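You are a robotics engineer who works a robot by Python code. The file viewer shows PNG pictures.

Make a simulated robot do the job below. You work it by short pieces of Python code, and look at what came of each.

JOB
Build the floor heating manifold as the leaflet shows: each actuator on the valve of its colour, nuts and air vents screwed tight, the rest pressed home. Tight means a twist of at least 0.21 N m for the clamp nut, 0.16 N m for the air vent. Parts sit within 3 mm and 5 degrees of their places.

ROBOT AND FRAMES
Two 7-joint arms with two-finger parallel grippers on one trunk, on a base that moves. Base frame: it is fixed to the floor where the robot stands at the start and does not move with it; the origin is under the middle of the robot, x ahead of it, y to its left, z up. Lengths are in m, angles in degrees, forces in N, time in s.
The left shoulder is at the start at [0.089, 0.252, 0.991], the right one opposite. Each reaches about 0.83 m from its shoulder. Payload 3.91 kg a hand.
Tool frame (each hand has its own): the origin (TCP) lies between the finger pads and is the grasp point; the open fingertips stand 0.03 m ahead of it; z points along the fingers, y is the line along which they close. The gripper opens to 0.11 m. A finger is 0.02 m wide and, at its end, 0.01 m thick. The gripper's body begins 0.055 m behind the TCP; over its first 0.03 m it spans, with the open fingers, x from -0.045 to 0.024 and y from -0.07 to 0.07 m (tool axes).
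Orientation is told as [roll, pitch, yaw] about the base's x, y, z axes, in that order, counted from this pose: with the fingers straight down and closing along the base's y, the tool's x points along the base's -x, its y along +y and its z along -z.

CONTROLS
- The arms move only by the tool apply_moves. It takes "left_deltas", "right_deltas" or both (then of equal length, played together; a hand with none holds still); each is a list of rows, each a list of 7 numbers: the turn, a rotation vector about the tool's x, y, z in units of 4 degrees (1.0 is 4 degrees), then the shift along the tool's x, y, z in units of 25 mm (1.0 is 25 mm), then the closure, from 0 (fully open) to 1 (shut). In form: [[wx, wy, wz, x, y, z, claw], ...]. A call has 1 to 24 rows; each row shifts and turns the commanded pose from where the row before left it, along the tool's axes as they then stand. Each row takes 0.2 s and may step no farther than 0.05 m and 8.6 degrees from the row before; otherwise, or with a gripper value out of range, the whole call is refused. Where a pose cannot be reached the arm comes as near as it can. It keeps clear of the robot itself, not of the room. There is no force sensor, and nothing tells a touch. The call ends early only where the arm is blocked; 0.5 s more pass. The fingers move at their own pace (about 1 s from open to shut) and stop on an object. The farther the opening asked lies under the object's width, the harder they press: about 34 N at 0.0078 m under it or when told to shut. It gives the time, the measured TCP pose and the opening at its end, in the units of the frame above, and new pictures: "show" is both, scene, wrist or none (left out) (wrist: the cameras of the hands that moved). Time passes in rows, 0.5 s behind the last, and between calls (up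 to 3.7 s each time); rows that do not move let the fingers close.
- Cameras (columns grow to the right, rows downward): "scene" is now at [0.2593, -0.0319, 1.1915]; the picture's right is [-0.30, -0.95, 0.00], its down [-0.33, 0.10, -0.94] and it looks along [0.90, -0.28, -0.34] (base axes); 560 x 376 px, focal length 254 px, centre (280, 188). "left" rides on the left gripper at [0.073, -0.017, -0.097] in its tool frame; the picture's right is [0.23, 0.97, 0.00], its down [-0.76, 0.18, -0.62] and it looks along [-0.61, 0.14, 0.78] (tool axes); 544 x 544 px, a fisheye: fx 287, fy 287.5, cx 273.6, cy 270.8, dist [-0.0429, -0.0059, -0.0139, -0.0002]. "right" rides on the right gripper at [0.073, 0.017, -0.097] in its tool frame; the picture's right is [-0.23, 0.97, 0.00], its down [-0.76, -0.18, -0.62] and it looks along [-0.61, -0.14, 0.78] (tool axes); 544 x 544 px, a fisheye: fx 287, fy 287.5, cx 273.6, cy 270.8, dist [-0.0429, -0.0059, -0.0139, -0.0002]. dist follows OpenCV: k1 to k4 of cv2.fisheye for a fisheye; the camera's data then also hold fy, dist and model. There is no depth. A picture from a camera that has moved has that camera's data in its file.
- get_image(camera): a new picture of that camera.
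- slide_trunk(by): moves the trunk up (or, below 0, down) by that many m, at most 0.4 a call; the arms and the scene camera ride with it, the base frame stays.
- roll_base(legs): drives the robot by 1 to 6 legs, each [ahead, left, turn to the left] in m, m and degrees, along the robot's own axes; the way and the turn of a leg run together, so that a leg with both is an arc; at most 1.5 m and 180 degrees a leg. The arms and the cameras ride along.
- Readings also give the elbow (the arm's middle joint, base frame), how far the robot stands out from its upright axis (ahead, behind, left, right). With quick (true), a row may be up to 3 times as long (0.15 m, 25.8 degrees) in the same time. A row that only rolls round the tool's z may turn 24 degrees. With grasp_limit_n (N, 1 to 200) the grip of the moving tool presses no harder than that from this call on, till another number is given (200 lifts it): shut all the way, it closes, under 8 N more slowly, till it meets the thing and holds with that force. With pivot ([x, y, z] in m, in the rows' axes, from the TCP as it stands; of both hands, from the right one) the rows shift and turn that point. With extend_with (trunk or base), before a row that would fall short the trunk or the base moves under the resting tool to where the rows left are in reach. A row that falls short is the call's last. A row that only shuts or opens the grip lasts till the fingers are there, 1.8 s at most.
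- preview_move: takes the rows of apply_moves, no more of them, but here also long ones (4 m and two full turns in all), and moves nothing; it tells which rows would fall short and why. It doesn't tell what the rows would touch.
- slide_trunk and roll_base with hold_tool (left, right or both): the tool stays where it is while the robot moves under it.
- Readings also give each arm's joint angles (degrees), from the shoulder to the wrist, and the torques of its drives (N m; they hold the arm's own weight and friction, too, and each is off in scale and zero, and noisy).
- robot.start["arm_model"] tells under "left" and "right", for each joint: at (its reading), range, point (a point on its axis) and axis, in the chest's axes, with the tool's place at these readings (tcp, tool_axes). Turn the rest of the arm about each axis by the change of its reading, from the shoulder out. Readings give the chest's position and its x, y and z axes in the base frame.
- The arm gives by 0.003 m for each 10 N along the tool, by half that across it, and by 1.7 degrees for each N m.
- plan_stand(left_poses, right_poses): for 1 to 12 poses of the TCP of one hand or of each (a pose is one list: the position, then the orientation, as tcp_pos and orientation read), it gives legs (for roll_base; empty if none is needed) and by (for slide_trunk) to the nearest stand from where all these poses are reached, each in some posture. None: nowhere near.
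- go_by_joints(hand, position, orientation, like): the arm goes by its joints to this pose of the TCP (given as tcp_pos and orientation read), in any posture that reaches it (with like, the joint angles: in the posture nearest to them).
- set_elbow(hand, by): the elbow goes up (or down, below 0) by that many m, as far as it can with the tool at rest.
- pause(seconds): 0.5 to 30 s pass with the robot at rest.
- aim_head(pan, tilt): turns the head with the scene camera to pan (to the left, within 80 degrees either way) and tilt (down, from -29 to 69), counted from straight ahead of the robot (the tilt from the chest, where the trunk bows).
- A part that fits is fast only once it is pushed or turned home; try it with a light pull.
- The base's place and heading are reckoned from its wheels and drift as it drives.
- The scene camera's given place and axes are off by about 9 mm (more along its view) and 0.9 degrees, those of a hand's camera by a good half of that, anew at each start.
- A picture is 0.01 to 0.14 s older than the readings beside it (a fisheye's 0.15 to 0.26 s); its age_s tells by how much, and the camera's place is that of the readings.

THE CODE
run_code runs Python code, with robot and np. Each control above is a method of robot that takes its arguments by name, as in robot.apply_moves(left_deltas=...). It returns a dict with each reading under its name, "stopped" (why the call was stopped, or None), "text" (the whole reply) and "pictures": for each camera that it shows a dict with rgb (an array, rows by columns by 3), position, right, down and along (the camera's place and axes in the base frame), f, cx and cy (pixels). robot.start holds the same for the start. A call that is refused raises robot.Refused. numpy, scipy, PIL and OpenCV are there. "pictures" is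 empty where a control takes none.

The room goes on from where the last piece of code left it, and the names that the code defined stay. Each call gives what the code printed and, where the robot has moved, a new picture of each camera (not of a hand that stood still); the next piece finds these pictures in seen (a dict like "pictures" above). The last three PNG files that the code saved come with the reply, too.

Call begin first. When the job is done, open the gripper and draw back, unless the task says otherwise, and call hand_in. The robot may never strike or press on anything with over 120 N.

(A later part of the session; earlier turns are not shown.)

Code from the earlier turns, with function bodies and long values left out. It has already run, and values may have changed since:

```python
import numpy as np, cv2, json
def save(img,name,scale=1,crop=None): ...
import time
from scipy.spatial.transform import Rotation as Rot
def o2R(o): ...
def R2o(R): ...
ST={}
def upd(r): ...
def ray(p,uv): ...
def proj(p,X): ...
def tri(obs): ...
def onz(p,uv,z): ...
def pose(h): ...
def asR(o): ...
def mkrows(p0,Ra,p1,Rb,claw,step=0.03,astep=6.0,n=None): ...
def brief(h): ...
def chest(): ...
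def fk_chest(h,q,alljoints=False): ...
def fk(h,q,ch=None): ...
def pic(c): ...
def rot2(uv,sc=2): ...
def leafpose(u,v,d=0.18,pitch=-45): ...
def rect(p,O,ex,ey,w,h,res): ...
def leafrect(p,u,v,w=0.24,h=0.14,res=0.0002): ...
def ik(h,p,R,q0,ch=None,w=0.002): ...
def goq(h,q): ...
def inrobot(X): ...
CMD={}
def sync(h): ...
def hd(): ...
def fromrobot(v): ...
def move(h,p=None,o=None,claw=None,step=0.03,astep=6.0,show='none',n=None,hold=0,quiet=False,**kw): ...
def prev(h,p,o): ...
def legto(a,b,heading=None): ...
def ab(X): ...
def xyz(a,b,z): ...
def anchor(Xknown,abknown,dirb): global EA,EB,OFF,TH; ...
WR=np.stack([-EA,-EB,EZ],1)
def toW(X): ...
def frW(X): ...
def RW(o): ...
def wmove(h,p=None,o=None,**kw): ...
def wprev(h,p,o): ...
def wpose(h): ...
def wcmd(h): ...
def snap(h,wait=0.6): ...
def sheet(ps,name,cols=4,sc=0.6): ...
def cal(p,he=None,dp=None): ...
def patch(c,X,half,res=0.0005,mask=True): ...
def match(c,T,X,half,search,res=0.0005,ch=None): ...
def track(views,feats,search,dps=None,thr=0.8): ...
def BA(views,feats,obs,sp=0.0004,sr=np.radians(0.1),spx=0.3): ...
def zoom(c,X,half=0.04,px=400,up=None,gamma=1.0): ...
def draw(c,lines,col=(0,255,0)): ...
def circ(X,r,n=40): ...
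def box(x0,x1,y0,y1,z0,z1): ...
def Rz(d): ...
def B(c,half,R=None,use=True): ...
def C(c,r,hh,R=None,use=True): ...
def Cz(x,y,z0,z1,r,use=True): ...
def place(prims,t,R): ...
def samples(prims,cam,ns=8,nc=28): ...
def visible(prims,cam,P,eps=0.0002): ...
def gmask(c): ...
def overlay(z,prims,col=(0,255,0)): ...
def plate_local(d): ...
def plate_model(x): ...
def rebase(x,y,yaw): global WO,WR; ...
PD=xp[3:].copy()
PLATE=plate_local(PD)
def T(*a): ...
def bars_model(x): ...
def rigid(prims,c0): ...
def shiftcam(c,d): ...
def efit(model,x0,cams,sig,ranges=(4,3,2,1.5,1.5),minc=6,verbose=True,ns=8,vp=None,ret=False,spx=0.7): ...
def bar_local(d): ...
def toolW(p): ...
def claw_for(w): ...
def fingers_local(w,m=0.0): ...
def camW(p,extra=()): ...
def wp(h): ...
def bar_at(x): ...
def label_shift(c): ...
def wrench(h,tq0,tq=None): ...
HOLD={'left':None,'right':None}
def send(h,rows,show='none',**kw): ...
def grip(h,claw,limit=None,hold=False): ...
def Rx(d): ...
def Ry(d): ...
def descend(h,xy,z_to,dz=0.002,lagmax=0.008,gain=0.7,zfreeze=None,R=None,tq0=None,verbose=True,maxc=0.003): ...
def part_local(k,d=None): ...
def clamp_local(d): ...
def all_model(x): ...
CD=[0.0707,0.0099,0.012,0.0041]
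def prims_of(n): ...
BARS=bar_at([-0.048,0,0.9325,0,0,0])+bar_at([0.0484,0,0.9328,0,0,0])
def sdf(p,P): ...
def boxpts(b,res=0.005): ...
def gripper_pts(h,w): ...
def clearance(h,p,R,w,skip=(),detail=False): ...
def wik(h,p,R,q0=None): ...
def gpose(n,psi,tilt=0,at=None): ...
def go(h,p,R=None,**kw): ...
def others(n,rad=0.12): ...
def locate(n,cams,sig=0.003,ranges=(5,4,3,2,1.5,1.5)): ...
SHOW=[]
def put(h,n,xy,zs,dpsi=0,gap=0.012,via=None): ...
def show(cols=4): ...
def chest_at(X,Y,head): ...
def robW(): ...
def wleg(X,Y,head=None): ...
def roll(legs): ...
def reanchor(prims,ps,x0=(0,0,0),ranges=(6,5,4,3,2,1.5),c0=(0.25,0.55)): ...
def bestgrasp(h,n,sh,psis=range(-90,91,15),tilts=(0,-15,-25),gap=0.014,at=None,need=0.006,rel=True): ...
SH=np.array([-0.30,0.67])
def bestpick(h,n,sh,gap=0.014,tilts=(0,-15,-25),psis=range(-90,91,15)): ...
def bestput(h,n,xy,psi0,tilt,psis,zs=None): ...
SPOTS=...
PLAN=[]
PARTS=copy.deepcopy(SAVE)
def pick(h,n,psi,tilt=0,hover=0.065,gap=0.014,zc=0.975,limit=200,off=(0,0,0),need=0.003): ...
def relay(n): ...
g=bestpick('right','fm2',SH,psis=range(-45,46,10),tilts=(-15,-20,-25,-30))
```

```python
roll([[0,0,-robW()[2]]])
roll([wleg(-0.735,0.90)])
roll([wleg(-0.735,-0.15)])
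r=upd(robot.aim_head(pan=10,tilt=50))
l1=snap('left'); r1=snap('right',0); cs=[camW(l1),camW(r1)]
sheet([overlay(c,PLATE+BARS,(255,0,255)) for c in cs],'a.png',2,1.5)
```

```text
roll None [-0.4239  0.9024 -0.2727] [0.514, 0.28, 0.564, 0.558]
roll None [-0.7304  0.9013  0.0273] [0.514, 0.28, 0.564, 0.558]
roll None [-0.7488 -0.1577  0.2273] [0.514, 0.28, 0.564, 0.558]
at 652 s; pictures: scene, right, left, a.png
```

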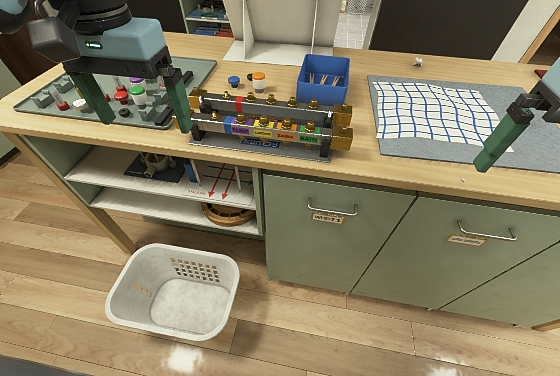

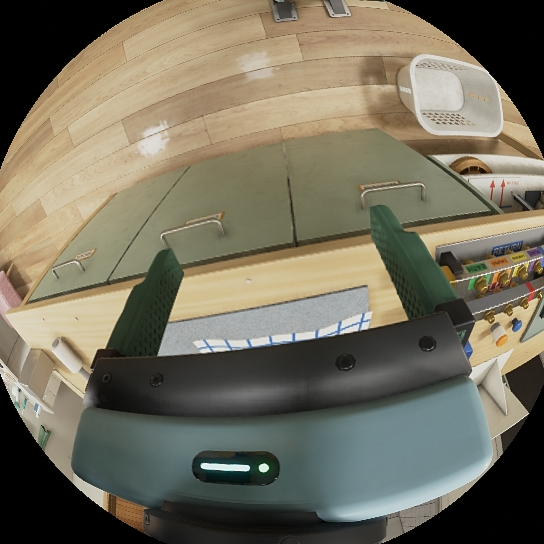

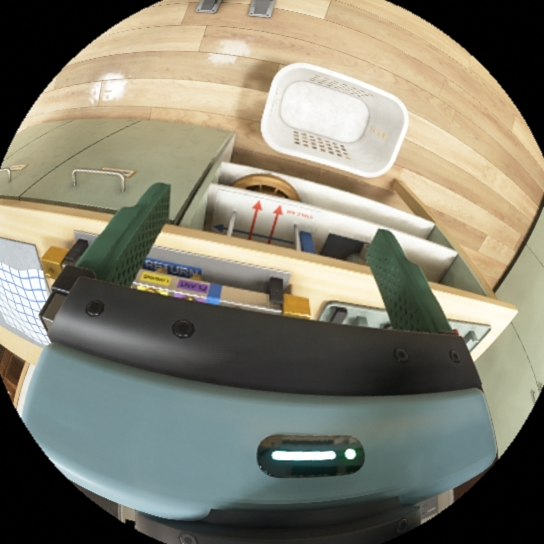

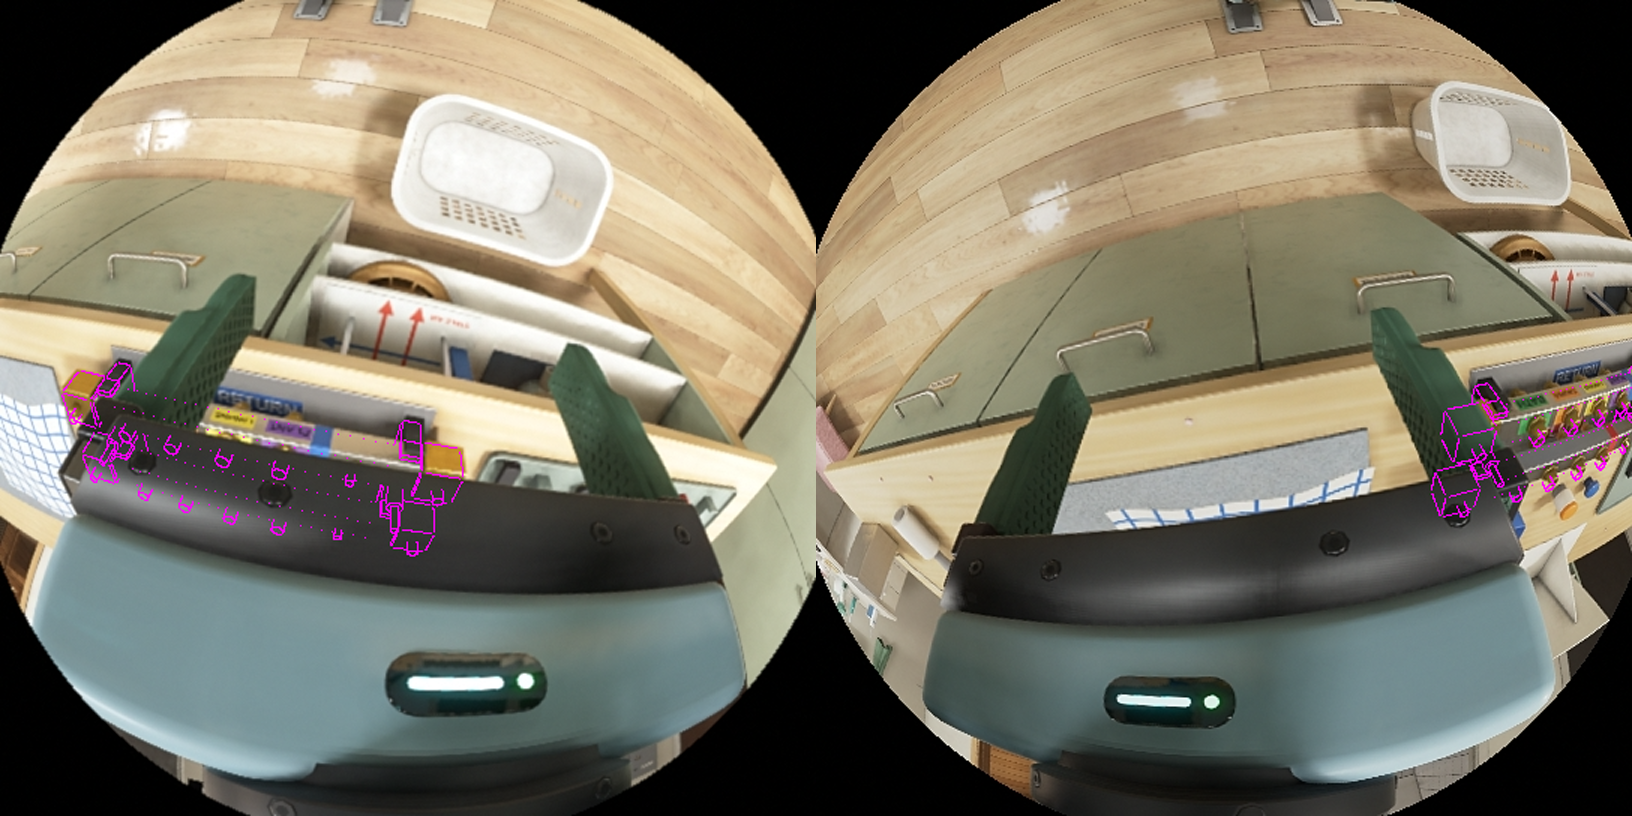

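```python
print([onz(cs[0],uv,0.27)[:2] for uv in[(261,125),(275,80),(300,64),(405,115),(380,175)]])
roll([wleg(-0.52,-0.14)])
roll([wleg(-0.416,-0.136)])
AV=[]
go('right',[0.05,-0.40,1.12],[0,0,0])
for p,o in [([0.02,0.15,1.06],[0,0,0]),([0.02,0.03,1.06],[0,0,0]),([0.02,-0.10,1.06],[0,0,0]),([0.0,-0.08,1.06],[0,0,-90]),([0.0,0.10,1.06],[0,0,-90]),([-0.03,0.14,1.06],[0,0,-179]),([-0.03,-0.1,1.06],[0,0,-179]),([0.0,0.1,1.06],[0,0,-60]),([0.0,0.13,1.06],[0,0,70])]:
    go('left',p,o); AV.append(snap('left'))
go('left',[0.08,0.33,1.08],[0,0,0])
for p,o in [([0.02,-0.18,1.06],[0,0,0]),([0.02,-0.05,1.06],[0,0,0]),([0.0,0.0,1.06],[0,-20,80]),([0.0,-0.15,1.06],[0,0,90]),([0.0,-0.27,1.04],[0,-25,90])]:
    go('right',p,o); AV.append(snap('right'))
go('right',[0.05,-0.38,1.10],[0,0,45])
x=reanchor(PLATE+BARS,AV,c0=(0,0))
sheet([overlay(camW(p),PLATE+BARS,(255,0,255)) for p in AV[:12]],'a.png',4,0.8)
```

```text
[array([-0.185 ,  0.0947]), array([-0.3532,  0.0994]), array([-0.4323,  0.1612]), array([-0.3913,  0.5634]), array([-0.1325,  0.5589])]
roll None [-0.5186 -0.1372  0.0273] [0.514, 0.28, 0.564, 0.558]
roll None [-0.4132 -0.1404  0.2273] [0.514, 0.28, 0.564, 0.558]
efit n 3495 med px 0.75
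efit n 3664 med px 0.68
anchor [ 0.0016  0.0012 -0.1152  0.0001] 
 [[ 0.15  0.1  -1.03  0.12 -0.01 -0.14]
 [-0.35  0.09  0.14 -0.07 -0.05  0.09]
 [ 0.03  0.59 -0.15 -0.05 -0.09  0.06]
 [ 0.09 -0.07 -0.55  0.16  0.03  0.01]
 [ 0.17  0.42  0.25  0.03 -0.03 -0.11]
 [ 0.79  0.88 -0.15 -0.08 -0.05 -0.1 ]
 [-0.47  0.37 -0.15  0.    0.04 -0.01]
 [ 0.16  0.08  1.49  0.04 -0.1  -0.19]
 [ 0.51  0.74 -0.86  0.03  0.02 -0.12]
 [-0.14  0.24  0.26  0.06  0.07  0.15]
 [ 0.01 -0.3   0.63  0.07 -0.04  0.03]
 [-0.9  -0.42  0.41 -0.02 -0.01 -0.08]
 [-0.15 -0.04  0.13 -0.    0.04  0.02]
 [ 1.13 -1.12 -0.43  0.13 -0.19  0.38]]
robot [-0.4147 -0.1425  0.3426]
at 706 s; pictures: scene, right, left, a.png
```

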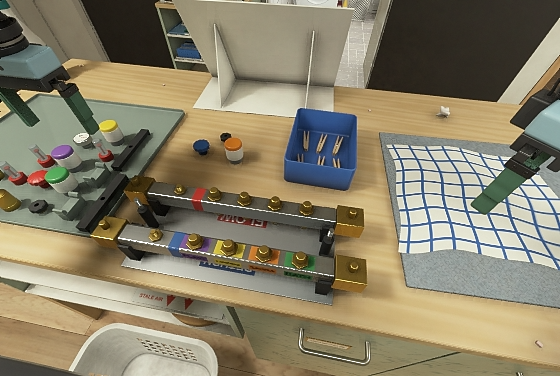

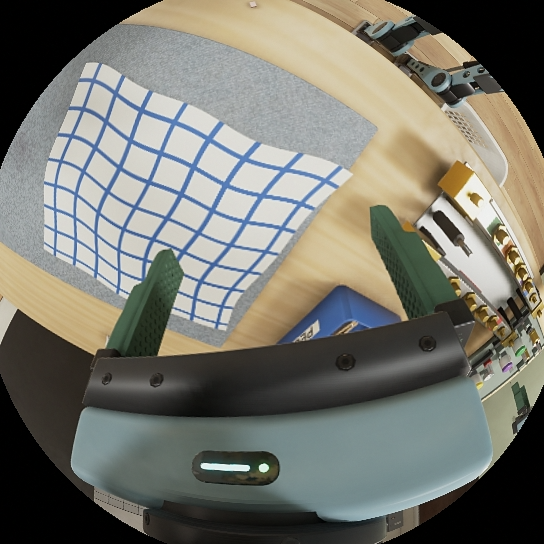

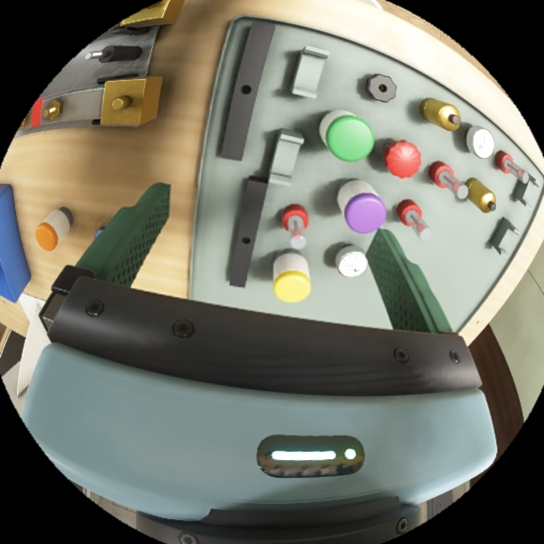

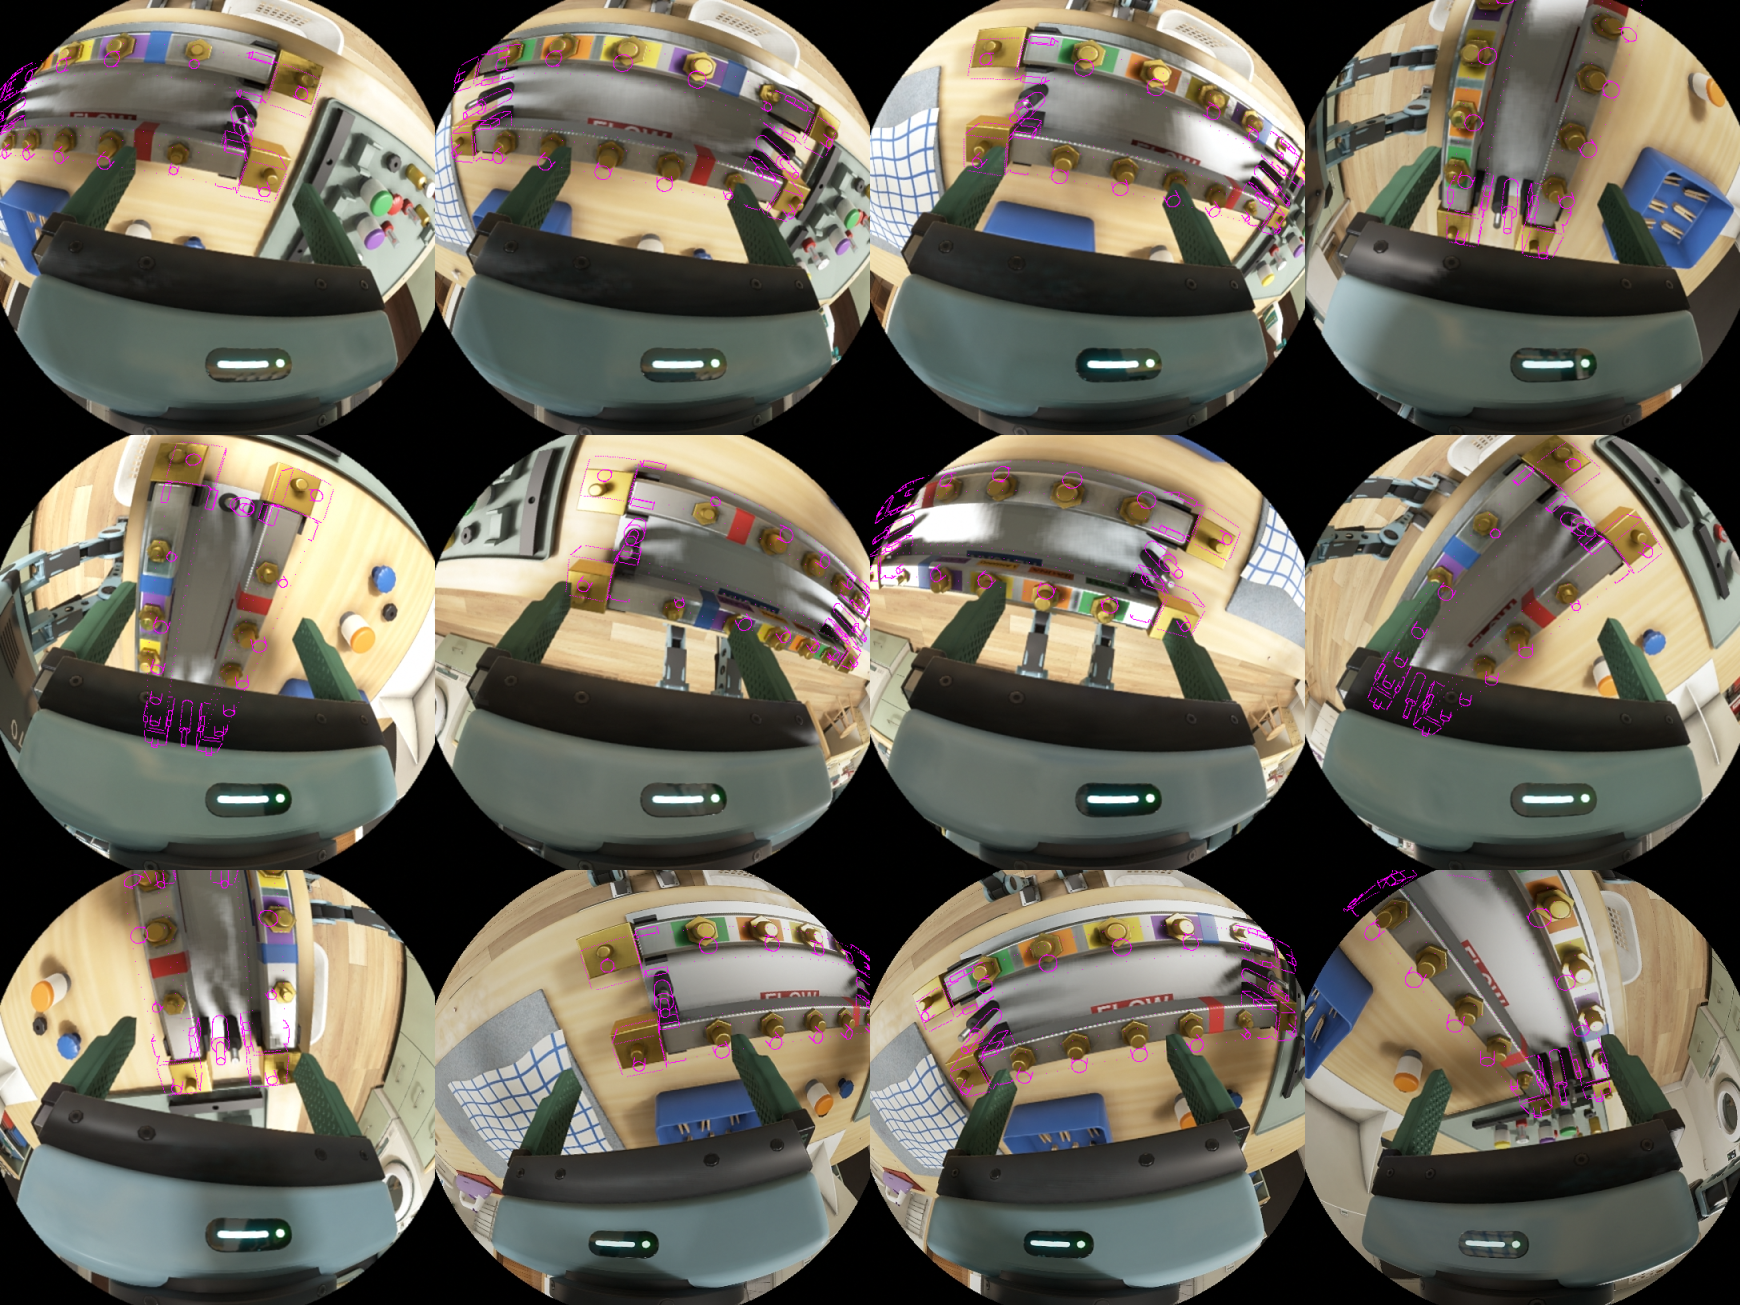

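```python
cs=[camW(p) for p in AV]
print(onz(cs[9],((603-435)/0.8,(950-870)/0.8),0.984),onz(cs[9],((633-435)/0.8,(1050-870)/0.8),0.984),onz(cs[5],((598-435)/0.8,(489-435)/0.8),0.984),onz(cs[4],(177/0.8,(456-435)/0.8),0.984))
x=reanchor(PLATE+BARS,AV,x0=(-0.0115,-0.001,0),c0=(0,0))
sheet([overlay(camW(p),PLATE+BARS,(255,0,255)) for p in [AV[i] for i in(0,2,4,5,9,11)]],'a.png',3,1)
```

```text
[-0.0616 -0.2001  0.984 ] [ 0.0311 -0.2011  0.984 ] [0.0358 0.1998 0.984 ] [-0.0605  0.1995  0.984 ]
efit n 8078 med px 0.58
efit n 8715 med px 0.42
anchor [-0.0123  0.0006  0.3325 -0.0001] 
 [[-0.02  0.97  0.2  -0.08  0.21  0.01]
 [-0.33  0.02 -0.39 -0.33  0.27 -0.17]
 [ 0.09  0.1   0.87 -0.33  0.15 -0.02]
 [-0.07  0.18  1.03 -0.24 -0.05 -0.08]
 [-0.19 -0.32 -0.17  0.02  0.02 -0.03]
 [-0.79 -0.53 -0.46 -0.02 -0.06 -0.04]
 [-0.53 -0.84  0.08 -0.18 -0.03 -0.02]
 [-0.7   0.44 -0.04  0.06  0.19 -0.01]
 [-0.21 -0.97 -0.49  0.14  0.09 -0.04]
 [ 0.46 -0.37 -0.44 -0.18  0.09 -0.08]
 [ 0.06 -0.07  1.09  0.04 -0.04 -0.02]
 [ 1.09  0.91 -0.73  0.01  0.16  0.02]
 [ 0.3   0.14 -0.55 -0.22  0.27 -0.07]
 [ 0.85  0.44  0.02 -0.06  0.12 -0.02]]
robot [-0.4032 -0.1407  0.01  ]
at 706 s; pictures: a.png
```

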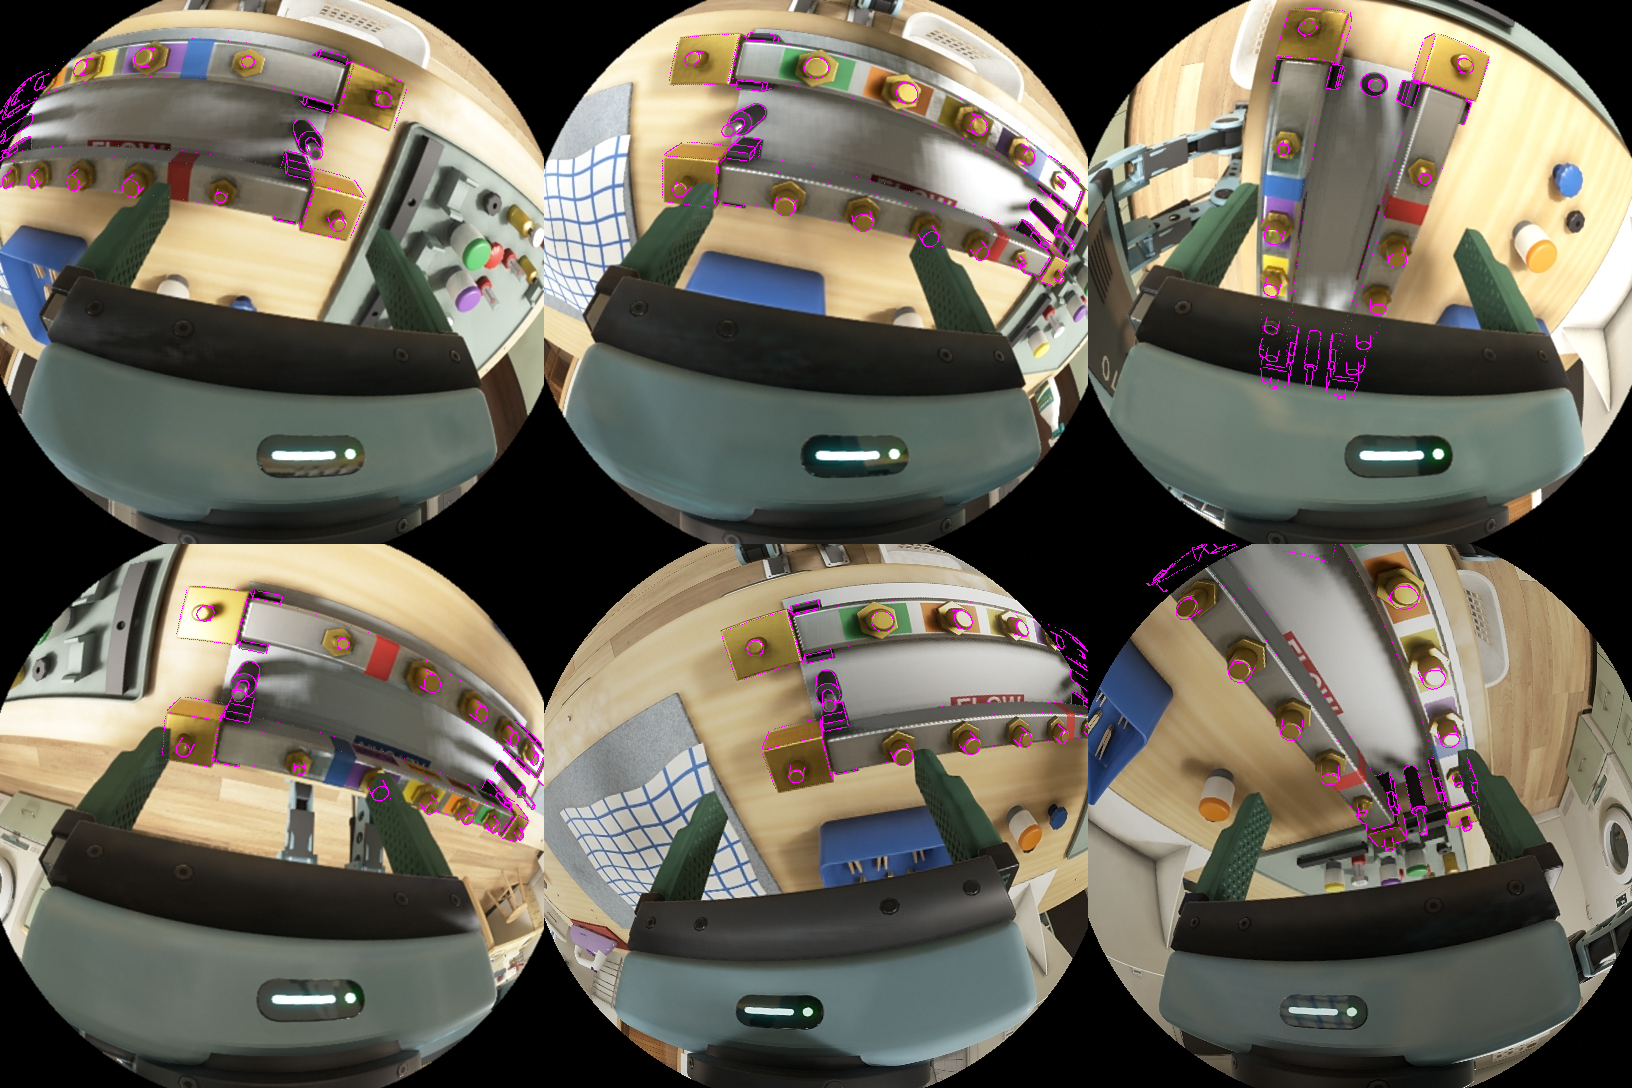

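```python
_samples0=samples; _visible0=visible
def E(segs,c=(0,0,0)): return dict(k='e',c=np.array(c,float),R=np.eye(3),segs=np.array(segs,float),use=True)
def poly(pts): pts=np.array(pts,float); return np.stack([pts,np.roll(pts,-1,0)],1)
def samples(prims,cam,ns=8,nc=28):
    P=[];T_=[];I=[]
    vol=[dict(p,use=False) if p['k']=='e' else p for p in prims]
    if any(p['use'] for p in vol):
        a,b,c=_samples0(vol,cam,ns,nc); P.append(a);T_.append(b);I.append(c)
    m=max(3,ns//2); s=(np.arange(m)+.5)/m*0.8+0.1
    for n,p in enumerate(prims):
        if p['k']=='e' and p['use']:
            S=p['c']+p['segs']@p['R'].T; d=S[:,1]-S[:,0]
            P.append((S[:,0,None]+s[None,:,None]*d[:,None]).reshape(-1,3)); T_.append(np.repeat(d/np.linalg.norm(d,axis=1)[:,None],m,0)); I.append(np.full(len(d)*m,n))
    return np.vstack(P),np.vstack(T_),np.concatenate(I)
def visible(prims,cam,P,eps=0.0002): return _visible0([p for p in prims if p['k']!='e'],cam,P,eps)
def hexa(y,z,r): a=np.radians(np.arange(6)*60); return E(poly(np.c_[r*np.cos(a),y+r*np.sin(a),z+0*a]))
BN=dict(tw=0.016,th=0.031,yi=0.1774,ew=0.020,l1=0.0465,l2=0.0409,zb=-0.003,zt=0.0356,ep=0.051,er=0.0052,e1=-0.201,e2=0.198,v0=-0.122,vp=0.056,vz=0.0527,vr=0.007,hz=0.038,hr=0.0155,ay=0.1125,az=0.046,ar=0.004,ahz=0.035,ahr=0.0115,pw=0.012,pl=0.022,b0=0.068,b1=0.088)
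BK=list(BN)
def bar2(d,blue):
    g=dict(zip(BK,d)) if not isinstance(d,dict) else d; th=g['th']
    pr=[B([0,0,th/2],[g['tw'],g['yi'],th/2],use=False)]
    for s,l,e in((-1,g['l1'],g['e1']),(1,g['l2'],g['e2'])):
        pr+=[B([0,s*(g['yi']+l/2),(g['zb']+g['zt'])/2],[g['ew'],l/2,(g['zt']-g['zb'])/2]),Cz(0,e,g['zt'],g['ep'],g['er'],use='ts')]
    for k in range(4):
        y=g['v0']+k*g['vp']; pr+=[Cz(0,y,g['hz'],g['vz'],g['vr'],use='ts'),Cz(0,y,th,g['hz'],0.0135,use=False),hexa(y,g['hz'],g['hr'])]
        if blue: pr.append(E([[[-g['pw'],y+s*g['pl'],th],[g['pw'],y+s*g['pl'],th]] for s in((-1,1) if k<3 else(-1,))]))
    pr+=[Cz(0,g['ay'],g['ahz'],g['az'],g['ar'],use='ts'),Cz(0,g['ay'],th,g['ahz'],0.010,use=False),hexa(g['ay'],g['ahz'],g['ahr'])]
    pr.append(E([[[-0.013,g[b],th],[0.013,g[b],th]] for b in('b0','b1')]))
    return pr
def asm_model(x):
    return PLATE+place(bar2(x[8:],True),x[0:3],Rz(x[3]))+place(bar2(x[8:],False),x[4:7],Rz(x[7]))
x0=np.r_[-0.048,0,0.933,0,0.0484,0,0.933,0,[BN[k] for k in BK]]; sg=np.r_[0.001,0.001,0,0.2,0.001,0.001,0,0.2,[0.001]*len(BK)]; sg[8]=0
t0=time.time(); xs,AC,dv=efit(asm_model,x0,[camW(p) for p in AV],sg,ranges=(3,2.5,2,1.5,1.5),vp=(0.0007,0.15),ret=True,ns=6); print(time.time()-t0)
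print(xs[:8],{k:round(float(v),4) for k,v in zip(BK,xs[8:])}); print(np.c_[dv[:,:3]*1000,np.degrees(dv[:,3:])].round(2))
sheet([overlay(zoom(AC[i],X,0.055,550,gamma=0.8),asm_model(xs)) for i,X in[(0,[0.04,0.15,0.97]),(1,[-0.04,0.05,0.97]),(6,[-0.04,-0.14,0.97]),(9,[0.03,-0.17,0.97]),(11,[0.04,0.08,0.97]),(13,[0.02,-0.17,0.97])]],'a.png',3,1)
```

```text
efit n 11042 med px 0.34
37.92765736579895
[-0.0486 -0.0009  0.933  -0.0599  0.048  -0.0003  0.933   0.0421] {'tw': 0.016, 'th': 0.0327, 'yi': 0.177, 'ew': 0.0199, 'l1': 0.046, 'l2': 0.0401, 'zb': -0.0005, 'zt': 0.0359, 'ep': 0.0504, 'er': 0.0055, 'e1': -0.2012, 'e2': 0.2009, 'v0': -0.1226, 'vp': 0.0563, 'vz': 0.0519, 'vr': 0.0069, 'hz': 0.0379, 'hr': 0.0142, 'ay': 0.1129, 'az': 0.0455, 'ar': 0.0043, 'ahz': 0.0341, 'ahr': 0.0114, 'pw': 0.012, 'pl': 0.023, 'b0': 0.0696, 'b1': 0.0874}
[[-0.2   0.62  0.37  0.02  0.22  0.04]
 [-0.33 -1.32 -0.3  -0.15  0.29 -0.12]
 [ 0.19 -1.35 -0.1  -0.08  0.13  0.04]
 [-0.35 -1.    1.12 -0.13 -0.03  0.04]
 [-0.39 -0.   -0.31 -0.09 -0.01  0.03]
 [-0.79 -0.54 -0.36 -0.05 -0.   -0.03]
 [-0.36 -1.84 -0.12 -0.02  0.03 -0.04]
 [-1.09  0.58 -0.62  0.02  0.09  0.07]
 [-0.26  0.2  -0.69  0.01  0.11 -0.06]
 [-0.36 -0.9  -0.95 -0.13 -0.06  0.05]
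 [-0.38  0.45  1.33 -0.05 -0.13 -0.02]
 [-0.04  1.41  0.04 -0.14 -0.08 -0.04]
 [-0.06 -0.5  -0.91 -0.13  0.16  0.02]
 [ 0.68  0.74 -0.37 -0.06  0.04 -0.  ]]
at 706 s; pictures: a.png
```

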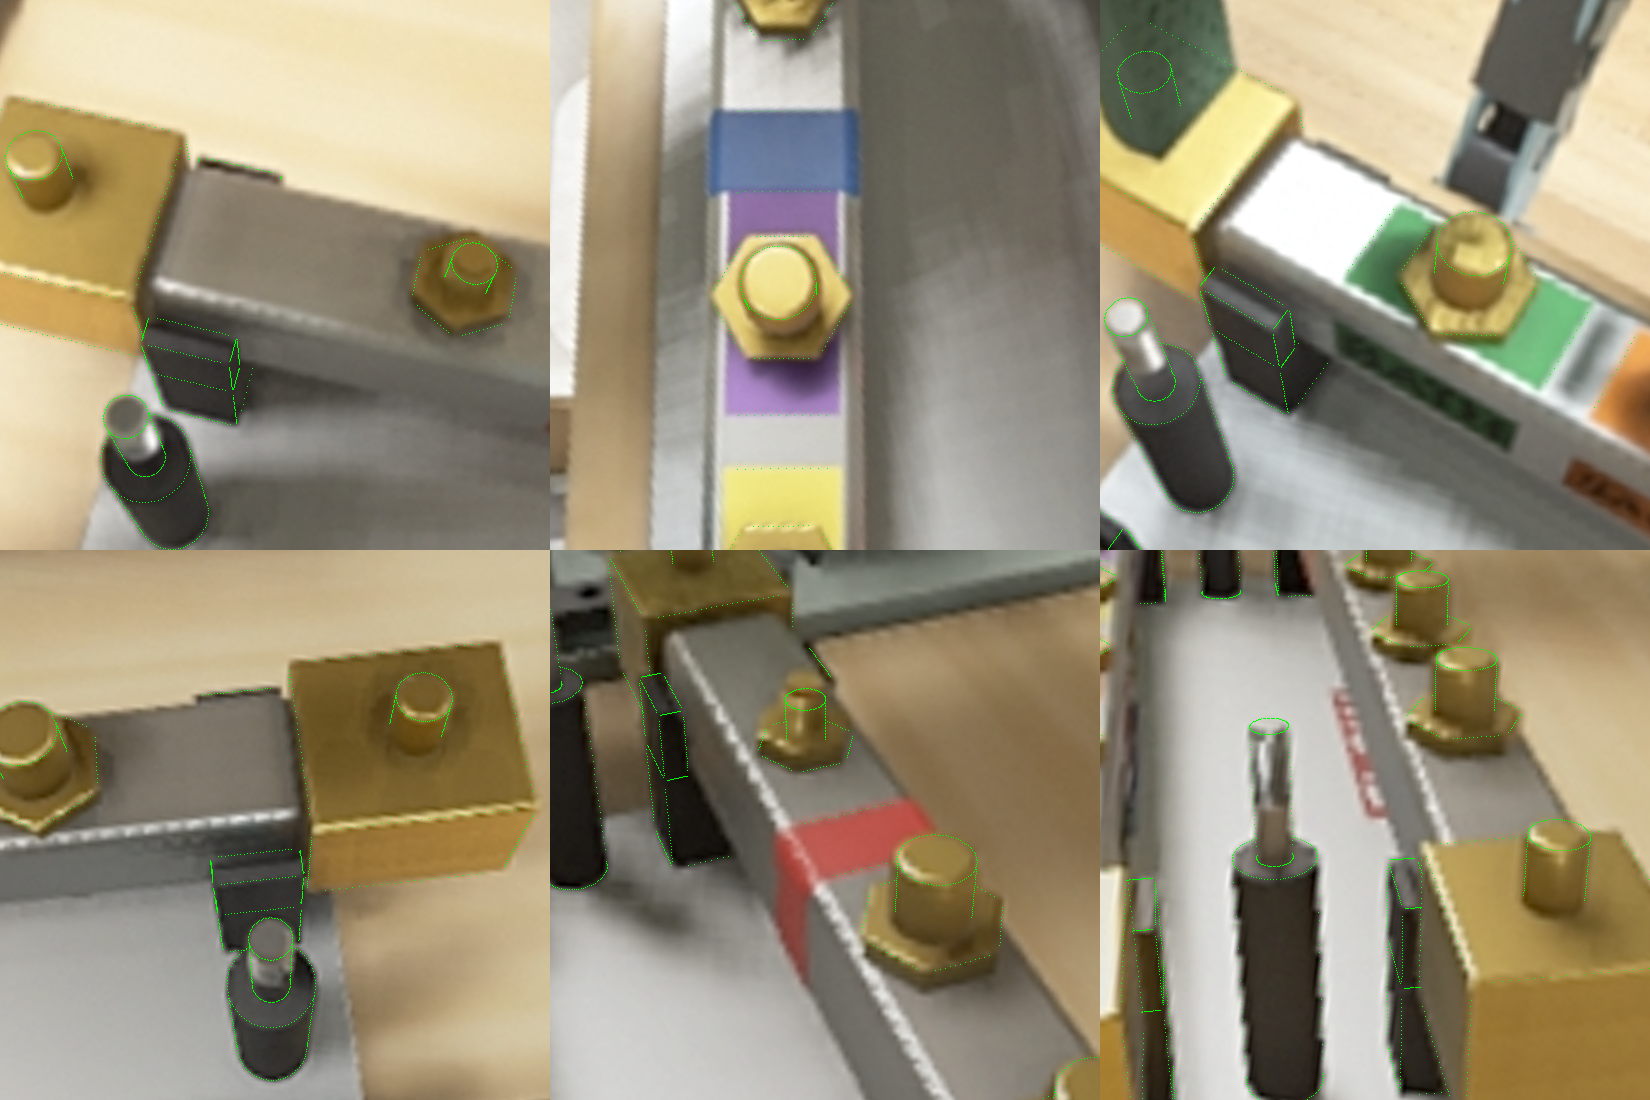

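```python
xs[8+BK.index('az')]=0.049
sg2=np.zeros_like(sg); sg2[8+BK.index('az')]=0.001; sg2[8+BK.index('ar')]=0.0005
xs=efit(asm_model,xs,[AC[i] for i in(0,1,4,5,7,8,10,11)],sg2,ranges=(2,1.5,1.5),ns=6); G=dict(zip(BK,xs[8:])); print(G['az'],G['ar'])
ASM=asm_model(xs); BARS=[dict(q,use=False) for q in ASM[len(PLATE):] if q['k']!='e']
def onbar(b,y,z): x=xs[0:4] if b=='blue' else xs[4:8]; return x[:3]+Rz(x[3])@[0,y,z]
DONE=[]
def scene_prims(skip=None): return ASM+sum([prims_of(m) for m in DONE if m!=skip],[])
def held_prims(n,x):
    k=PARTS[n]['k']; R=Rot.from_rotvec(np.radians([x[4],x[5],0])).as_matrix()@Rz(x[3])
    return place(clamp_local(CD) if k=='clamp' else part_local(k),x[:3],R)
def held_guess(h,n):
    q=PARTS[n]; t,R=wpose(h)[0],WR.T@pose(h)[1]; D=R@q['Rg'].T
    return np.r_[t+R@q['rel'],q.get('yaw',0)+np.degrees(np.arctan2(D[1,0],D[0,0])),0,0]
def fingers_at(h):
    t,R=wpose(h)[0],WR.T@pose(h)[1]
    return place(fingers_local(ST[h+'_gripper_width']+0.001,0.0005)+[B([-0.0105,0,-0.095],[0.0345,0.07,0.04],use=False)],t,R)
def measure(h,n,watch=False,sz=0.0007,tilt=0.0,half=0.05,x0=None,ranges=(4,3,2,1.5,1.5),px=500):
    o='right' if h=='left' else 'left'
    s=snap(h); cams=[camW(s)]
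    if watch: cams.append(camW(snap(o,0),extra=fingers_at(h)))
    g=held_guess(h,n) if x0 is None else np.array(x0); sp=scene_prims(n); k=PARTS[n]['k']
    x,cs2,dv=efit(lambda x:sp+held_prims(n,x),g,cams,[0.002,0.002,sz,0.5*(k=='clamp'),tilt,tilt],vp=(0.0008,0.15),ret=True,ranges=ranges,ns=6,verbose=False)
    print('measure',n,x,'vs reading mm',((x[:3]-g[:3])*1000).round(1),'cam corr',(dv[:,:3]*1000).round(1).tolist())
    for c in cs2: SHOW.append(overlay(zoom(c,x[:3],half,px,gamma=0.75),sp+held_prims(n,x),(255,0,255)))
    return x
STUD={-1:np.array([0,-PD[0],PD[9]]),1:np.array([0,PD[0],PD[9]])}; print(STUD)
pick('left','cl1',0,gap=0.012,zc=1.015)
go('left',[0.12,0.1,1.035],step=0.025)
q=PARTS['cl1']; R=Rz(-q['yaw'])@q['Rg']
go('left',np.array([0,STUD[-1][1],1.02])-R@q['rel'],R,step=0.025)
go('left',np.array([0,STUD[-1][1],1.009])-R@q['rel'],R,step=0.005,hold=1)
go('right',[0.0,-0.33,1.03],[0,-35,90])
x=measure('left','cl1',True,half=0.08,px=700); show(3) if False else None
sheet([SHOW[-2],SHOW[-1]],'a.png',2,1); SHOW.clear()
```

```text
efit n 6305 med px 0.32
0.05044873710176002 0.004234501822811631
{-1: array([ 0.    , -0.1659,  0.9912]), 1: array([0.    , 0.1659, 0.9912])}
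cl1 clearance (np.float64(0.006308472230419096), 'yel')
locate cl1 [0.1929 0.3213 0.5784] shift mm [-0.3  1.3]
at grasp: off mm [-1.2 -0.1 -0.5]
grip left 0.0187 None
measure cl1 [-0.0014 -0.1663  1.0083 -0.1667  0.      0.    ] vs reading mm [-1.7 -0.4  0.7] cam corr [[-1.0, -0.5, -0.0], [-0.4, -0.3, -0.1]]
at 723 s; pictures: scene, right, left, a.png
```

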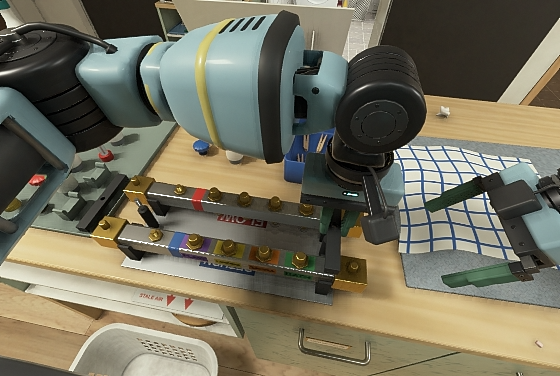

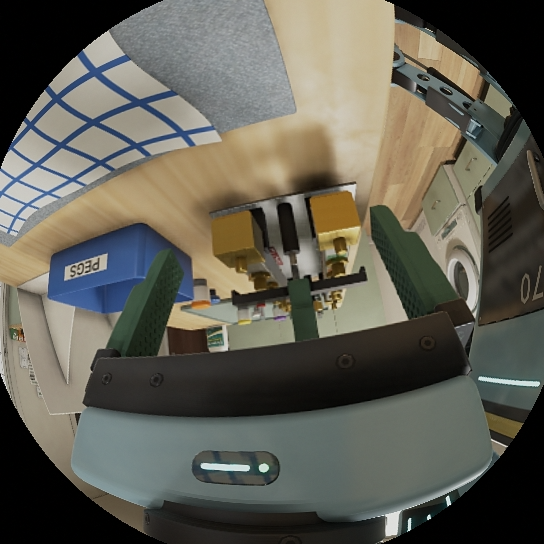

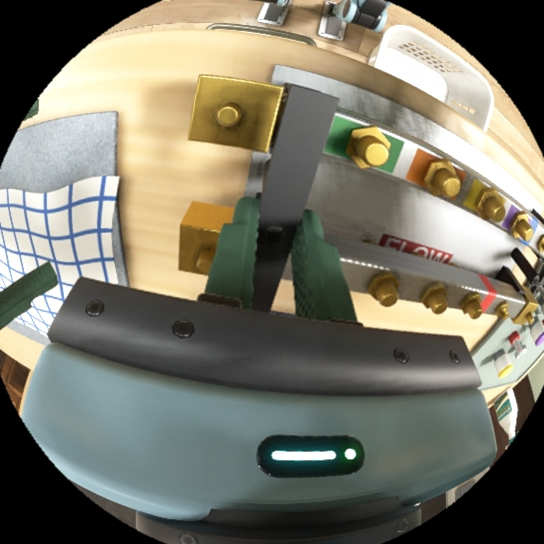

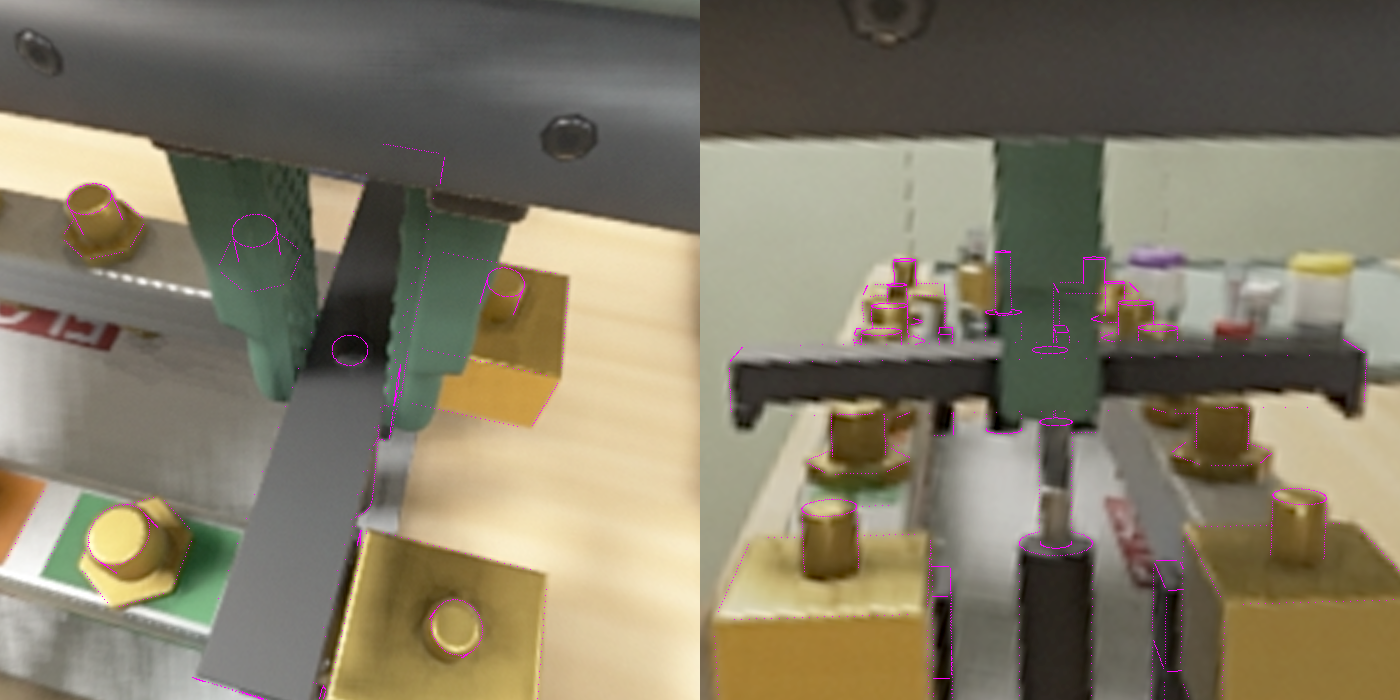

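```python
CD[2]=0.010
def align(h,n,xy,z,watch=False,tol=0.0004,it=5,yaw=None,**kw):
    x0=None
    for i in range(it):
        k=len(SHOW); x=measure(h,n,watch,**kw); e=np.r_[np.array(xy)-x[:2],z-x[2]]
        dy=0 if yaw is None else (yaw-x[3]+90)%180-90
        print('  error mm',(e*1000).round(2),'yaw',round(dy,2))
        if (np.linalg.norm(e[:2])<tol and abs(e[2])<0.0012 and abs(dy)<0.4) or i==it-1: break
        del SHOW[k:]
        assert np.linalg.norm(e[:2])<0.006
        pc=toW(CMD[h][0]); go(h,pc+e*[1,1,1.0 if abs(e[2])>0.0008 else 0],Rz(dy if abs(dy)>0.25 else 0)@WR.T@CMD[h][1],step=0.004,hold=1)
    return x
def press(h,travel,dz=0.0015,lagmax=0.006,tq0=None,z0=None,verbose=True):
    pc=toW(CMD[h][0]); p0=wpose(h)[0]; tq0=tq0 or list(ST[h+'_joint torques']); z_c=pc[2]; log=[]
    while z_c-pc[2]<travel+lagmax-1e-6:
        pc[2]-=dz; wmove(h,pc,n=1,quiet=True); pm=wpose(h)[0]; down=p0[2]-pm[2]; lag=(z_c-pc[2])-down
        log.append('down %.1f lag %.1f dxy %s F %s'%(down*1000,lag*1000,((pm-p0)[:2]*1000).round(1),wrench(h,tq0).round(0)))
        if lag>lagmax: break
    if verbose: print('\n'.join(log))
    return down,lag
x=align('left','cl1',STUD[-1][:2],1.0037,True,yaw=0,half=0.08,px=600)
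d=press('left',x[2]-0.975,dz=0.002,lagmax=0.005)
x=measure('left','cl1',True,half=0.08,px=600); show(2)
```

```text
measure cl1 [-0.0014 -0.1667  1.0084 -0.3284  0.      0.    ] vs reading mm [-1.6 -0.8  0.8] cam corr [[-1.1, -0.5, -0.1], [0.0, -0.3, -0.1]]
  error mm [ 1.45  0.86 -4.66] yaw 0.33
measure cl1 [ 0.001  -0.1656  1.0044  1.3764  0.      0.    ] vs reading mm [-1.2 -0.1  1.2] cam corr [[0.1, -0.8, 0.0], [0.1, -0.5, -0.3]]
  error mm [-0.99 -0.29 -0.67] yaw -1.38
measure cl1 [ 0.     -0.167   1.0045 -0.8019  0.      0.    ] vs reading mm [-1.9 -0.8  0.7] cam corr [[-1.3, -1.5, -0.1], [-0.1, -0.8, -0.3]]
  error mm [-0.01  1.15 -0.81] yaw 0.8
measure cl1 [-0.0005 -0.1654  1.0035 -0.7422  0.      0.    ] vs reading mm [-0.3 -1.2  1. ] cam corr [[-0.9, -0.3, 0.6], [-0.2, -0.7, -0.3]]
  error mm [ 0.5  -0.52  0.23] yaw 0.74
measure cl1 [-0.0007 -0.1653  1.0034  0.0482  0.      0.    ] vs reading mm [-0.4 -1.1  1. ] cam corr [[-0.8, -2.0, -0.4], [-0.2, -0.7, -0.2]]
  error mm [ 0.65 -0.59  0.34] yaw -0.05
down 1.6 lag 0.4 dxy [ 0.2 -2.1] F [ 0. -0. -1.]
down 4.2 lag -0.2 dxy [ 1.4 -1.5] F [ 0. -0. -0.]
down 6.5 lag -0.5 dxy [ 2.2 -0.4] F [ 0. -0. -1.]
down 7.0 lag 1.0 dxy [ 1.3 -1.7] F [ 0. -0. -1.]
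down 10.1 lag -0.1 dxy [0.3 0. ] F [-0. -0.  0.]
down 12.2 lag -0.2 dxy [ 1.4 -1.6] F [-0. -0.  0.]
down 12.8 lag 1.2 dxy [1.2 0.3] F [-0. -0. -0.]
down 15.7 lag 0.3 dxy [ 1.6 -0. ] F [-0. -0. -0.]
down 17.3 lag 0.7 dxy [ 1.  -0.7] F [-0. -0. -1.]
down 20.7 lag -0.7 dxy [ 1.2 -1.6] F [-0. -0. -0.]
down 21.2 lag 0.8 dxy [ 1.7 -2. ] F [-0. -0. -0.]
down 22.8 lag 1.2 dxy [ 1.6 -0.7] F [ 0. -1. -1.]
down 25.6 lag 0.4 dxy [ 1.6 -1.2] F [ 0. -0. -0.]
down 27.5 lag 0.5 dxy [ 0.4 -1.9] F [-1. -0. -0.]
down 27.7 lag 2.3 dxy [ 0.4 -1.9] F [-1. -0. -5.]
down 27.7 lag 4.3 dxy [ 0.4 -2. ] F [ -0.  -1. -11.]
down 27.7 lag 6.3 dxy [ 0.4 -2. ] F [  0.  -2. -15.]
measure cl1 [-0.0008 -0.1672  0.9752  1.0021  0.      0.    ] vs reading mm [-1.  -1.1  0.5] cam corr [[-1.2, -1.6, -1.1], [-0.1, -0.3, -0.8]]
at 738 s; pictures: scene, left, a.png
```

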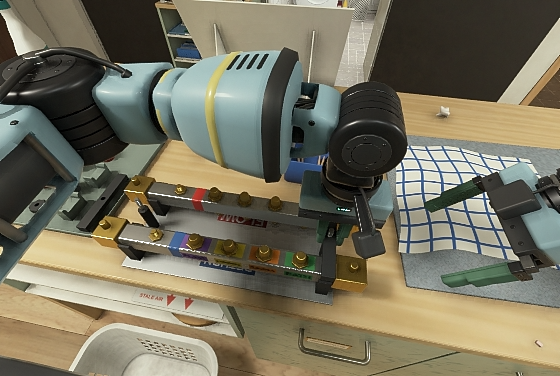

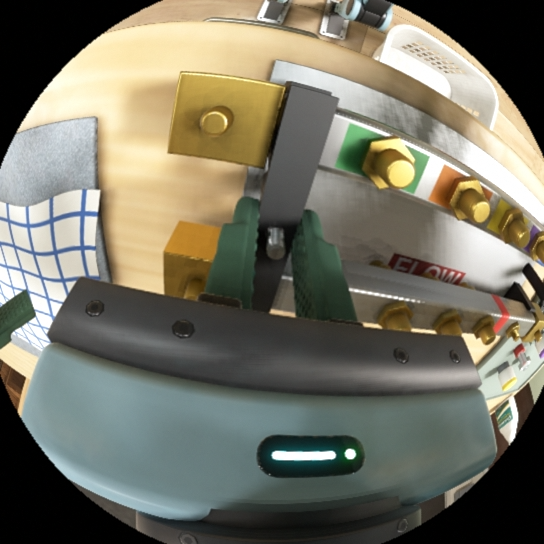

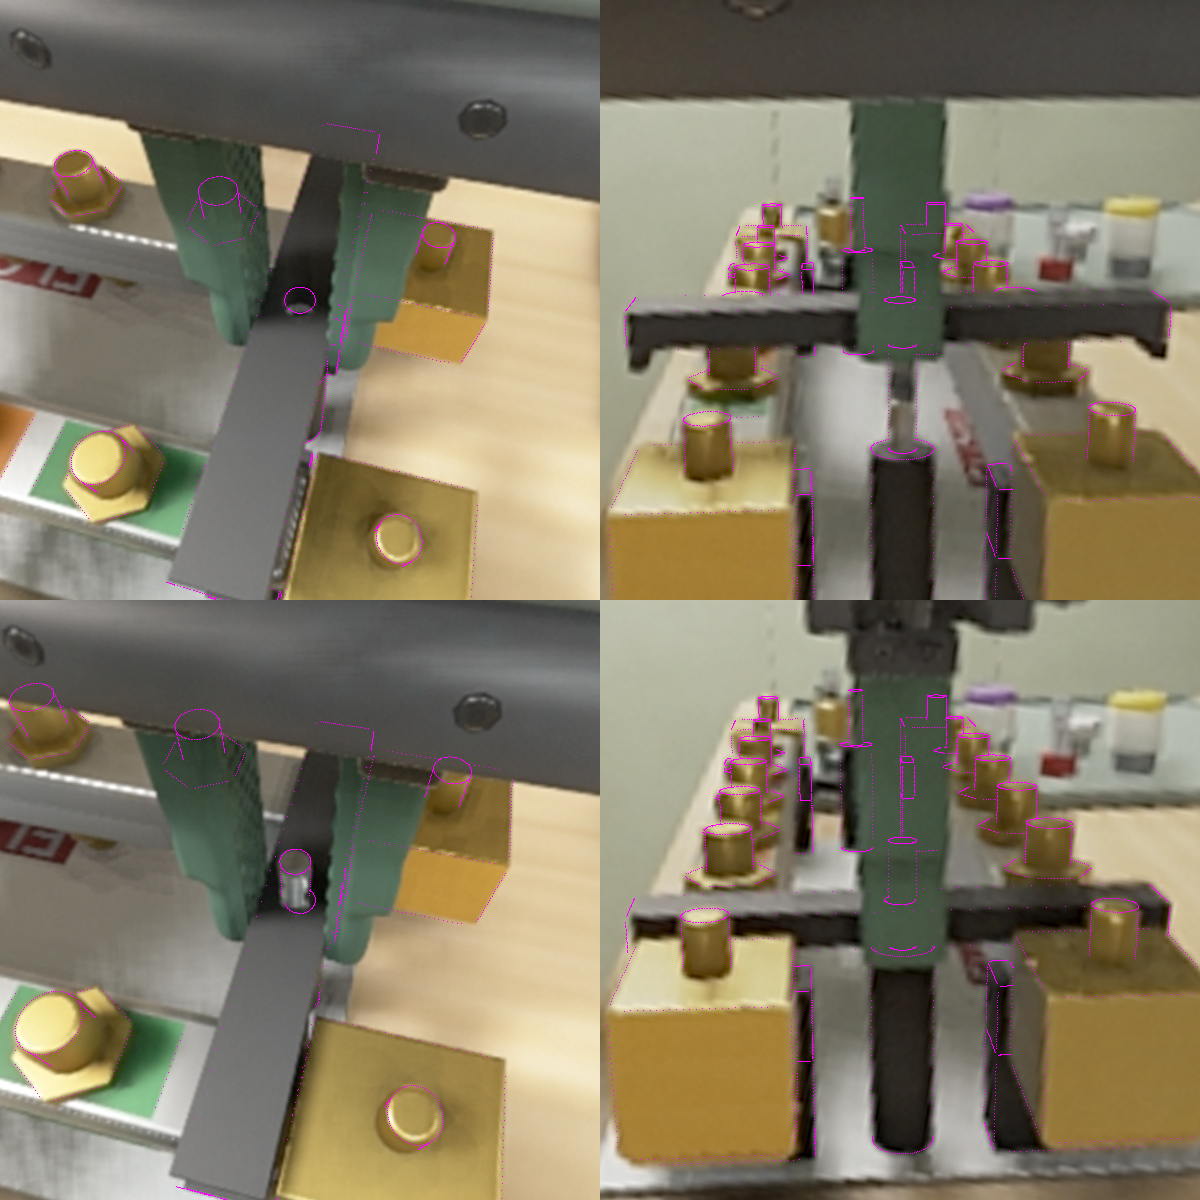

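```python
def release(h,n,x,gap=0.012,lag=0.0,up=1.06):
    pc=toW(CMD[h][0])
    if lag>0.002: go(h,pc+[0,0,lag-0.0015],step=0.004)
    w=HOLD[h]+gap; grip(h,claw_for(w)); q=PARTS[n]; q['p']=np.array(x[:3],float); q['held']=None
    if q['k']=='clamp': q['yaw']=x[3]
    if n not in DONE: DONE.append(n)
    pc=toW(CMD[h][0]); go(h,pc+[0,0,0.012],step=0.006); go(h,[pc[0],pc[1],max(up,pc[2]+0.02)],step=0.02)
release('left','cl1',[0,-0.1662,0.975,0.5],lag=d[1])
s=snap('left'); x,m=locate('cl1',[camW(s)]); PARTS['cl1']['yaw']=x[2]; SHOW.append(overlay(zoom(camW(s),[0,-0.166,0.97],0.08,400),m))
go('left',[0.04,0.29,1.06],step=0.03)
PARTS['cl2']['yaw']-=180
for off in(0,0.006,0.012): p,R=gpose('cl2',0.3); print(clearance('left',p+[off,0,0],R,0.030,['cl2'],True))
show()
```

```text
grip left 0.0309 None
locate cl1 [ 0.0003 -0.1652  0.2826] shift mm [0.3 1. ]
(np.float64(0.005292416842746746), 'static')
(np.float64(0.005229586138049272), 'static')
(np.float64(0.005166755433351797), 'static')
at 745 s; pictures: scene, left, a.png
```

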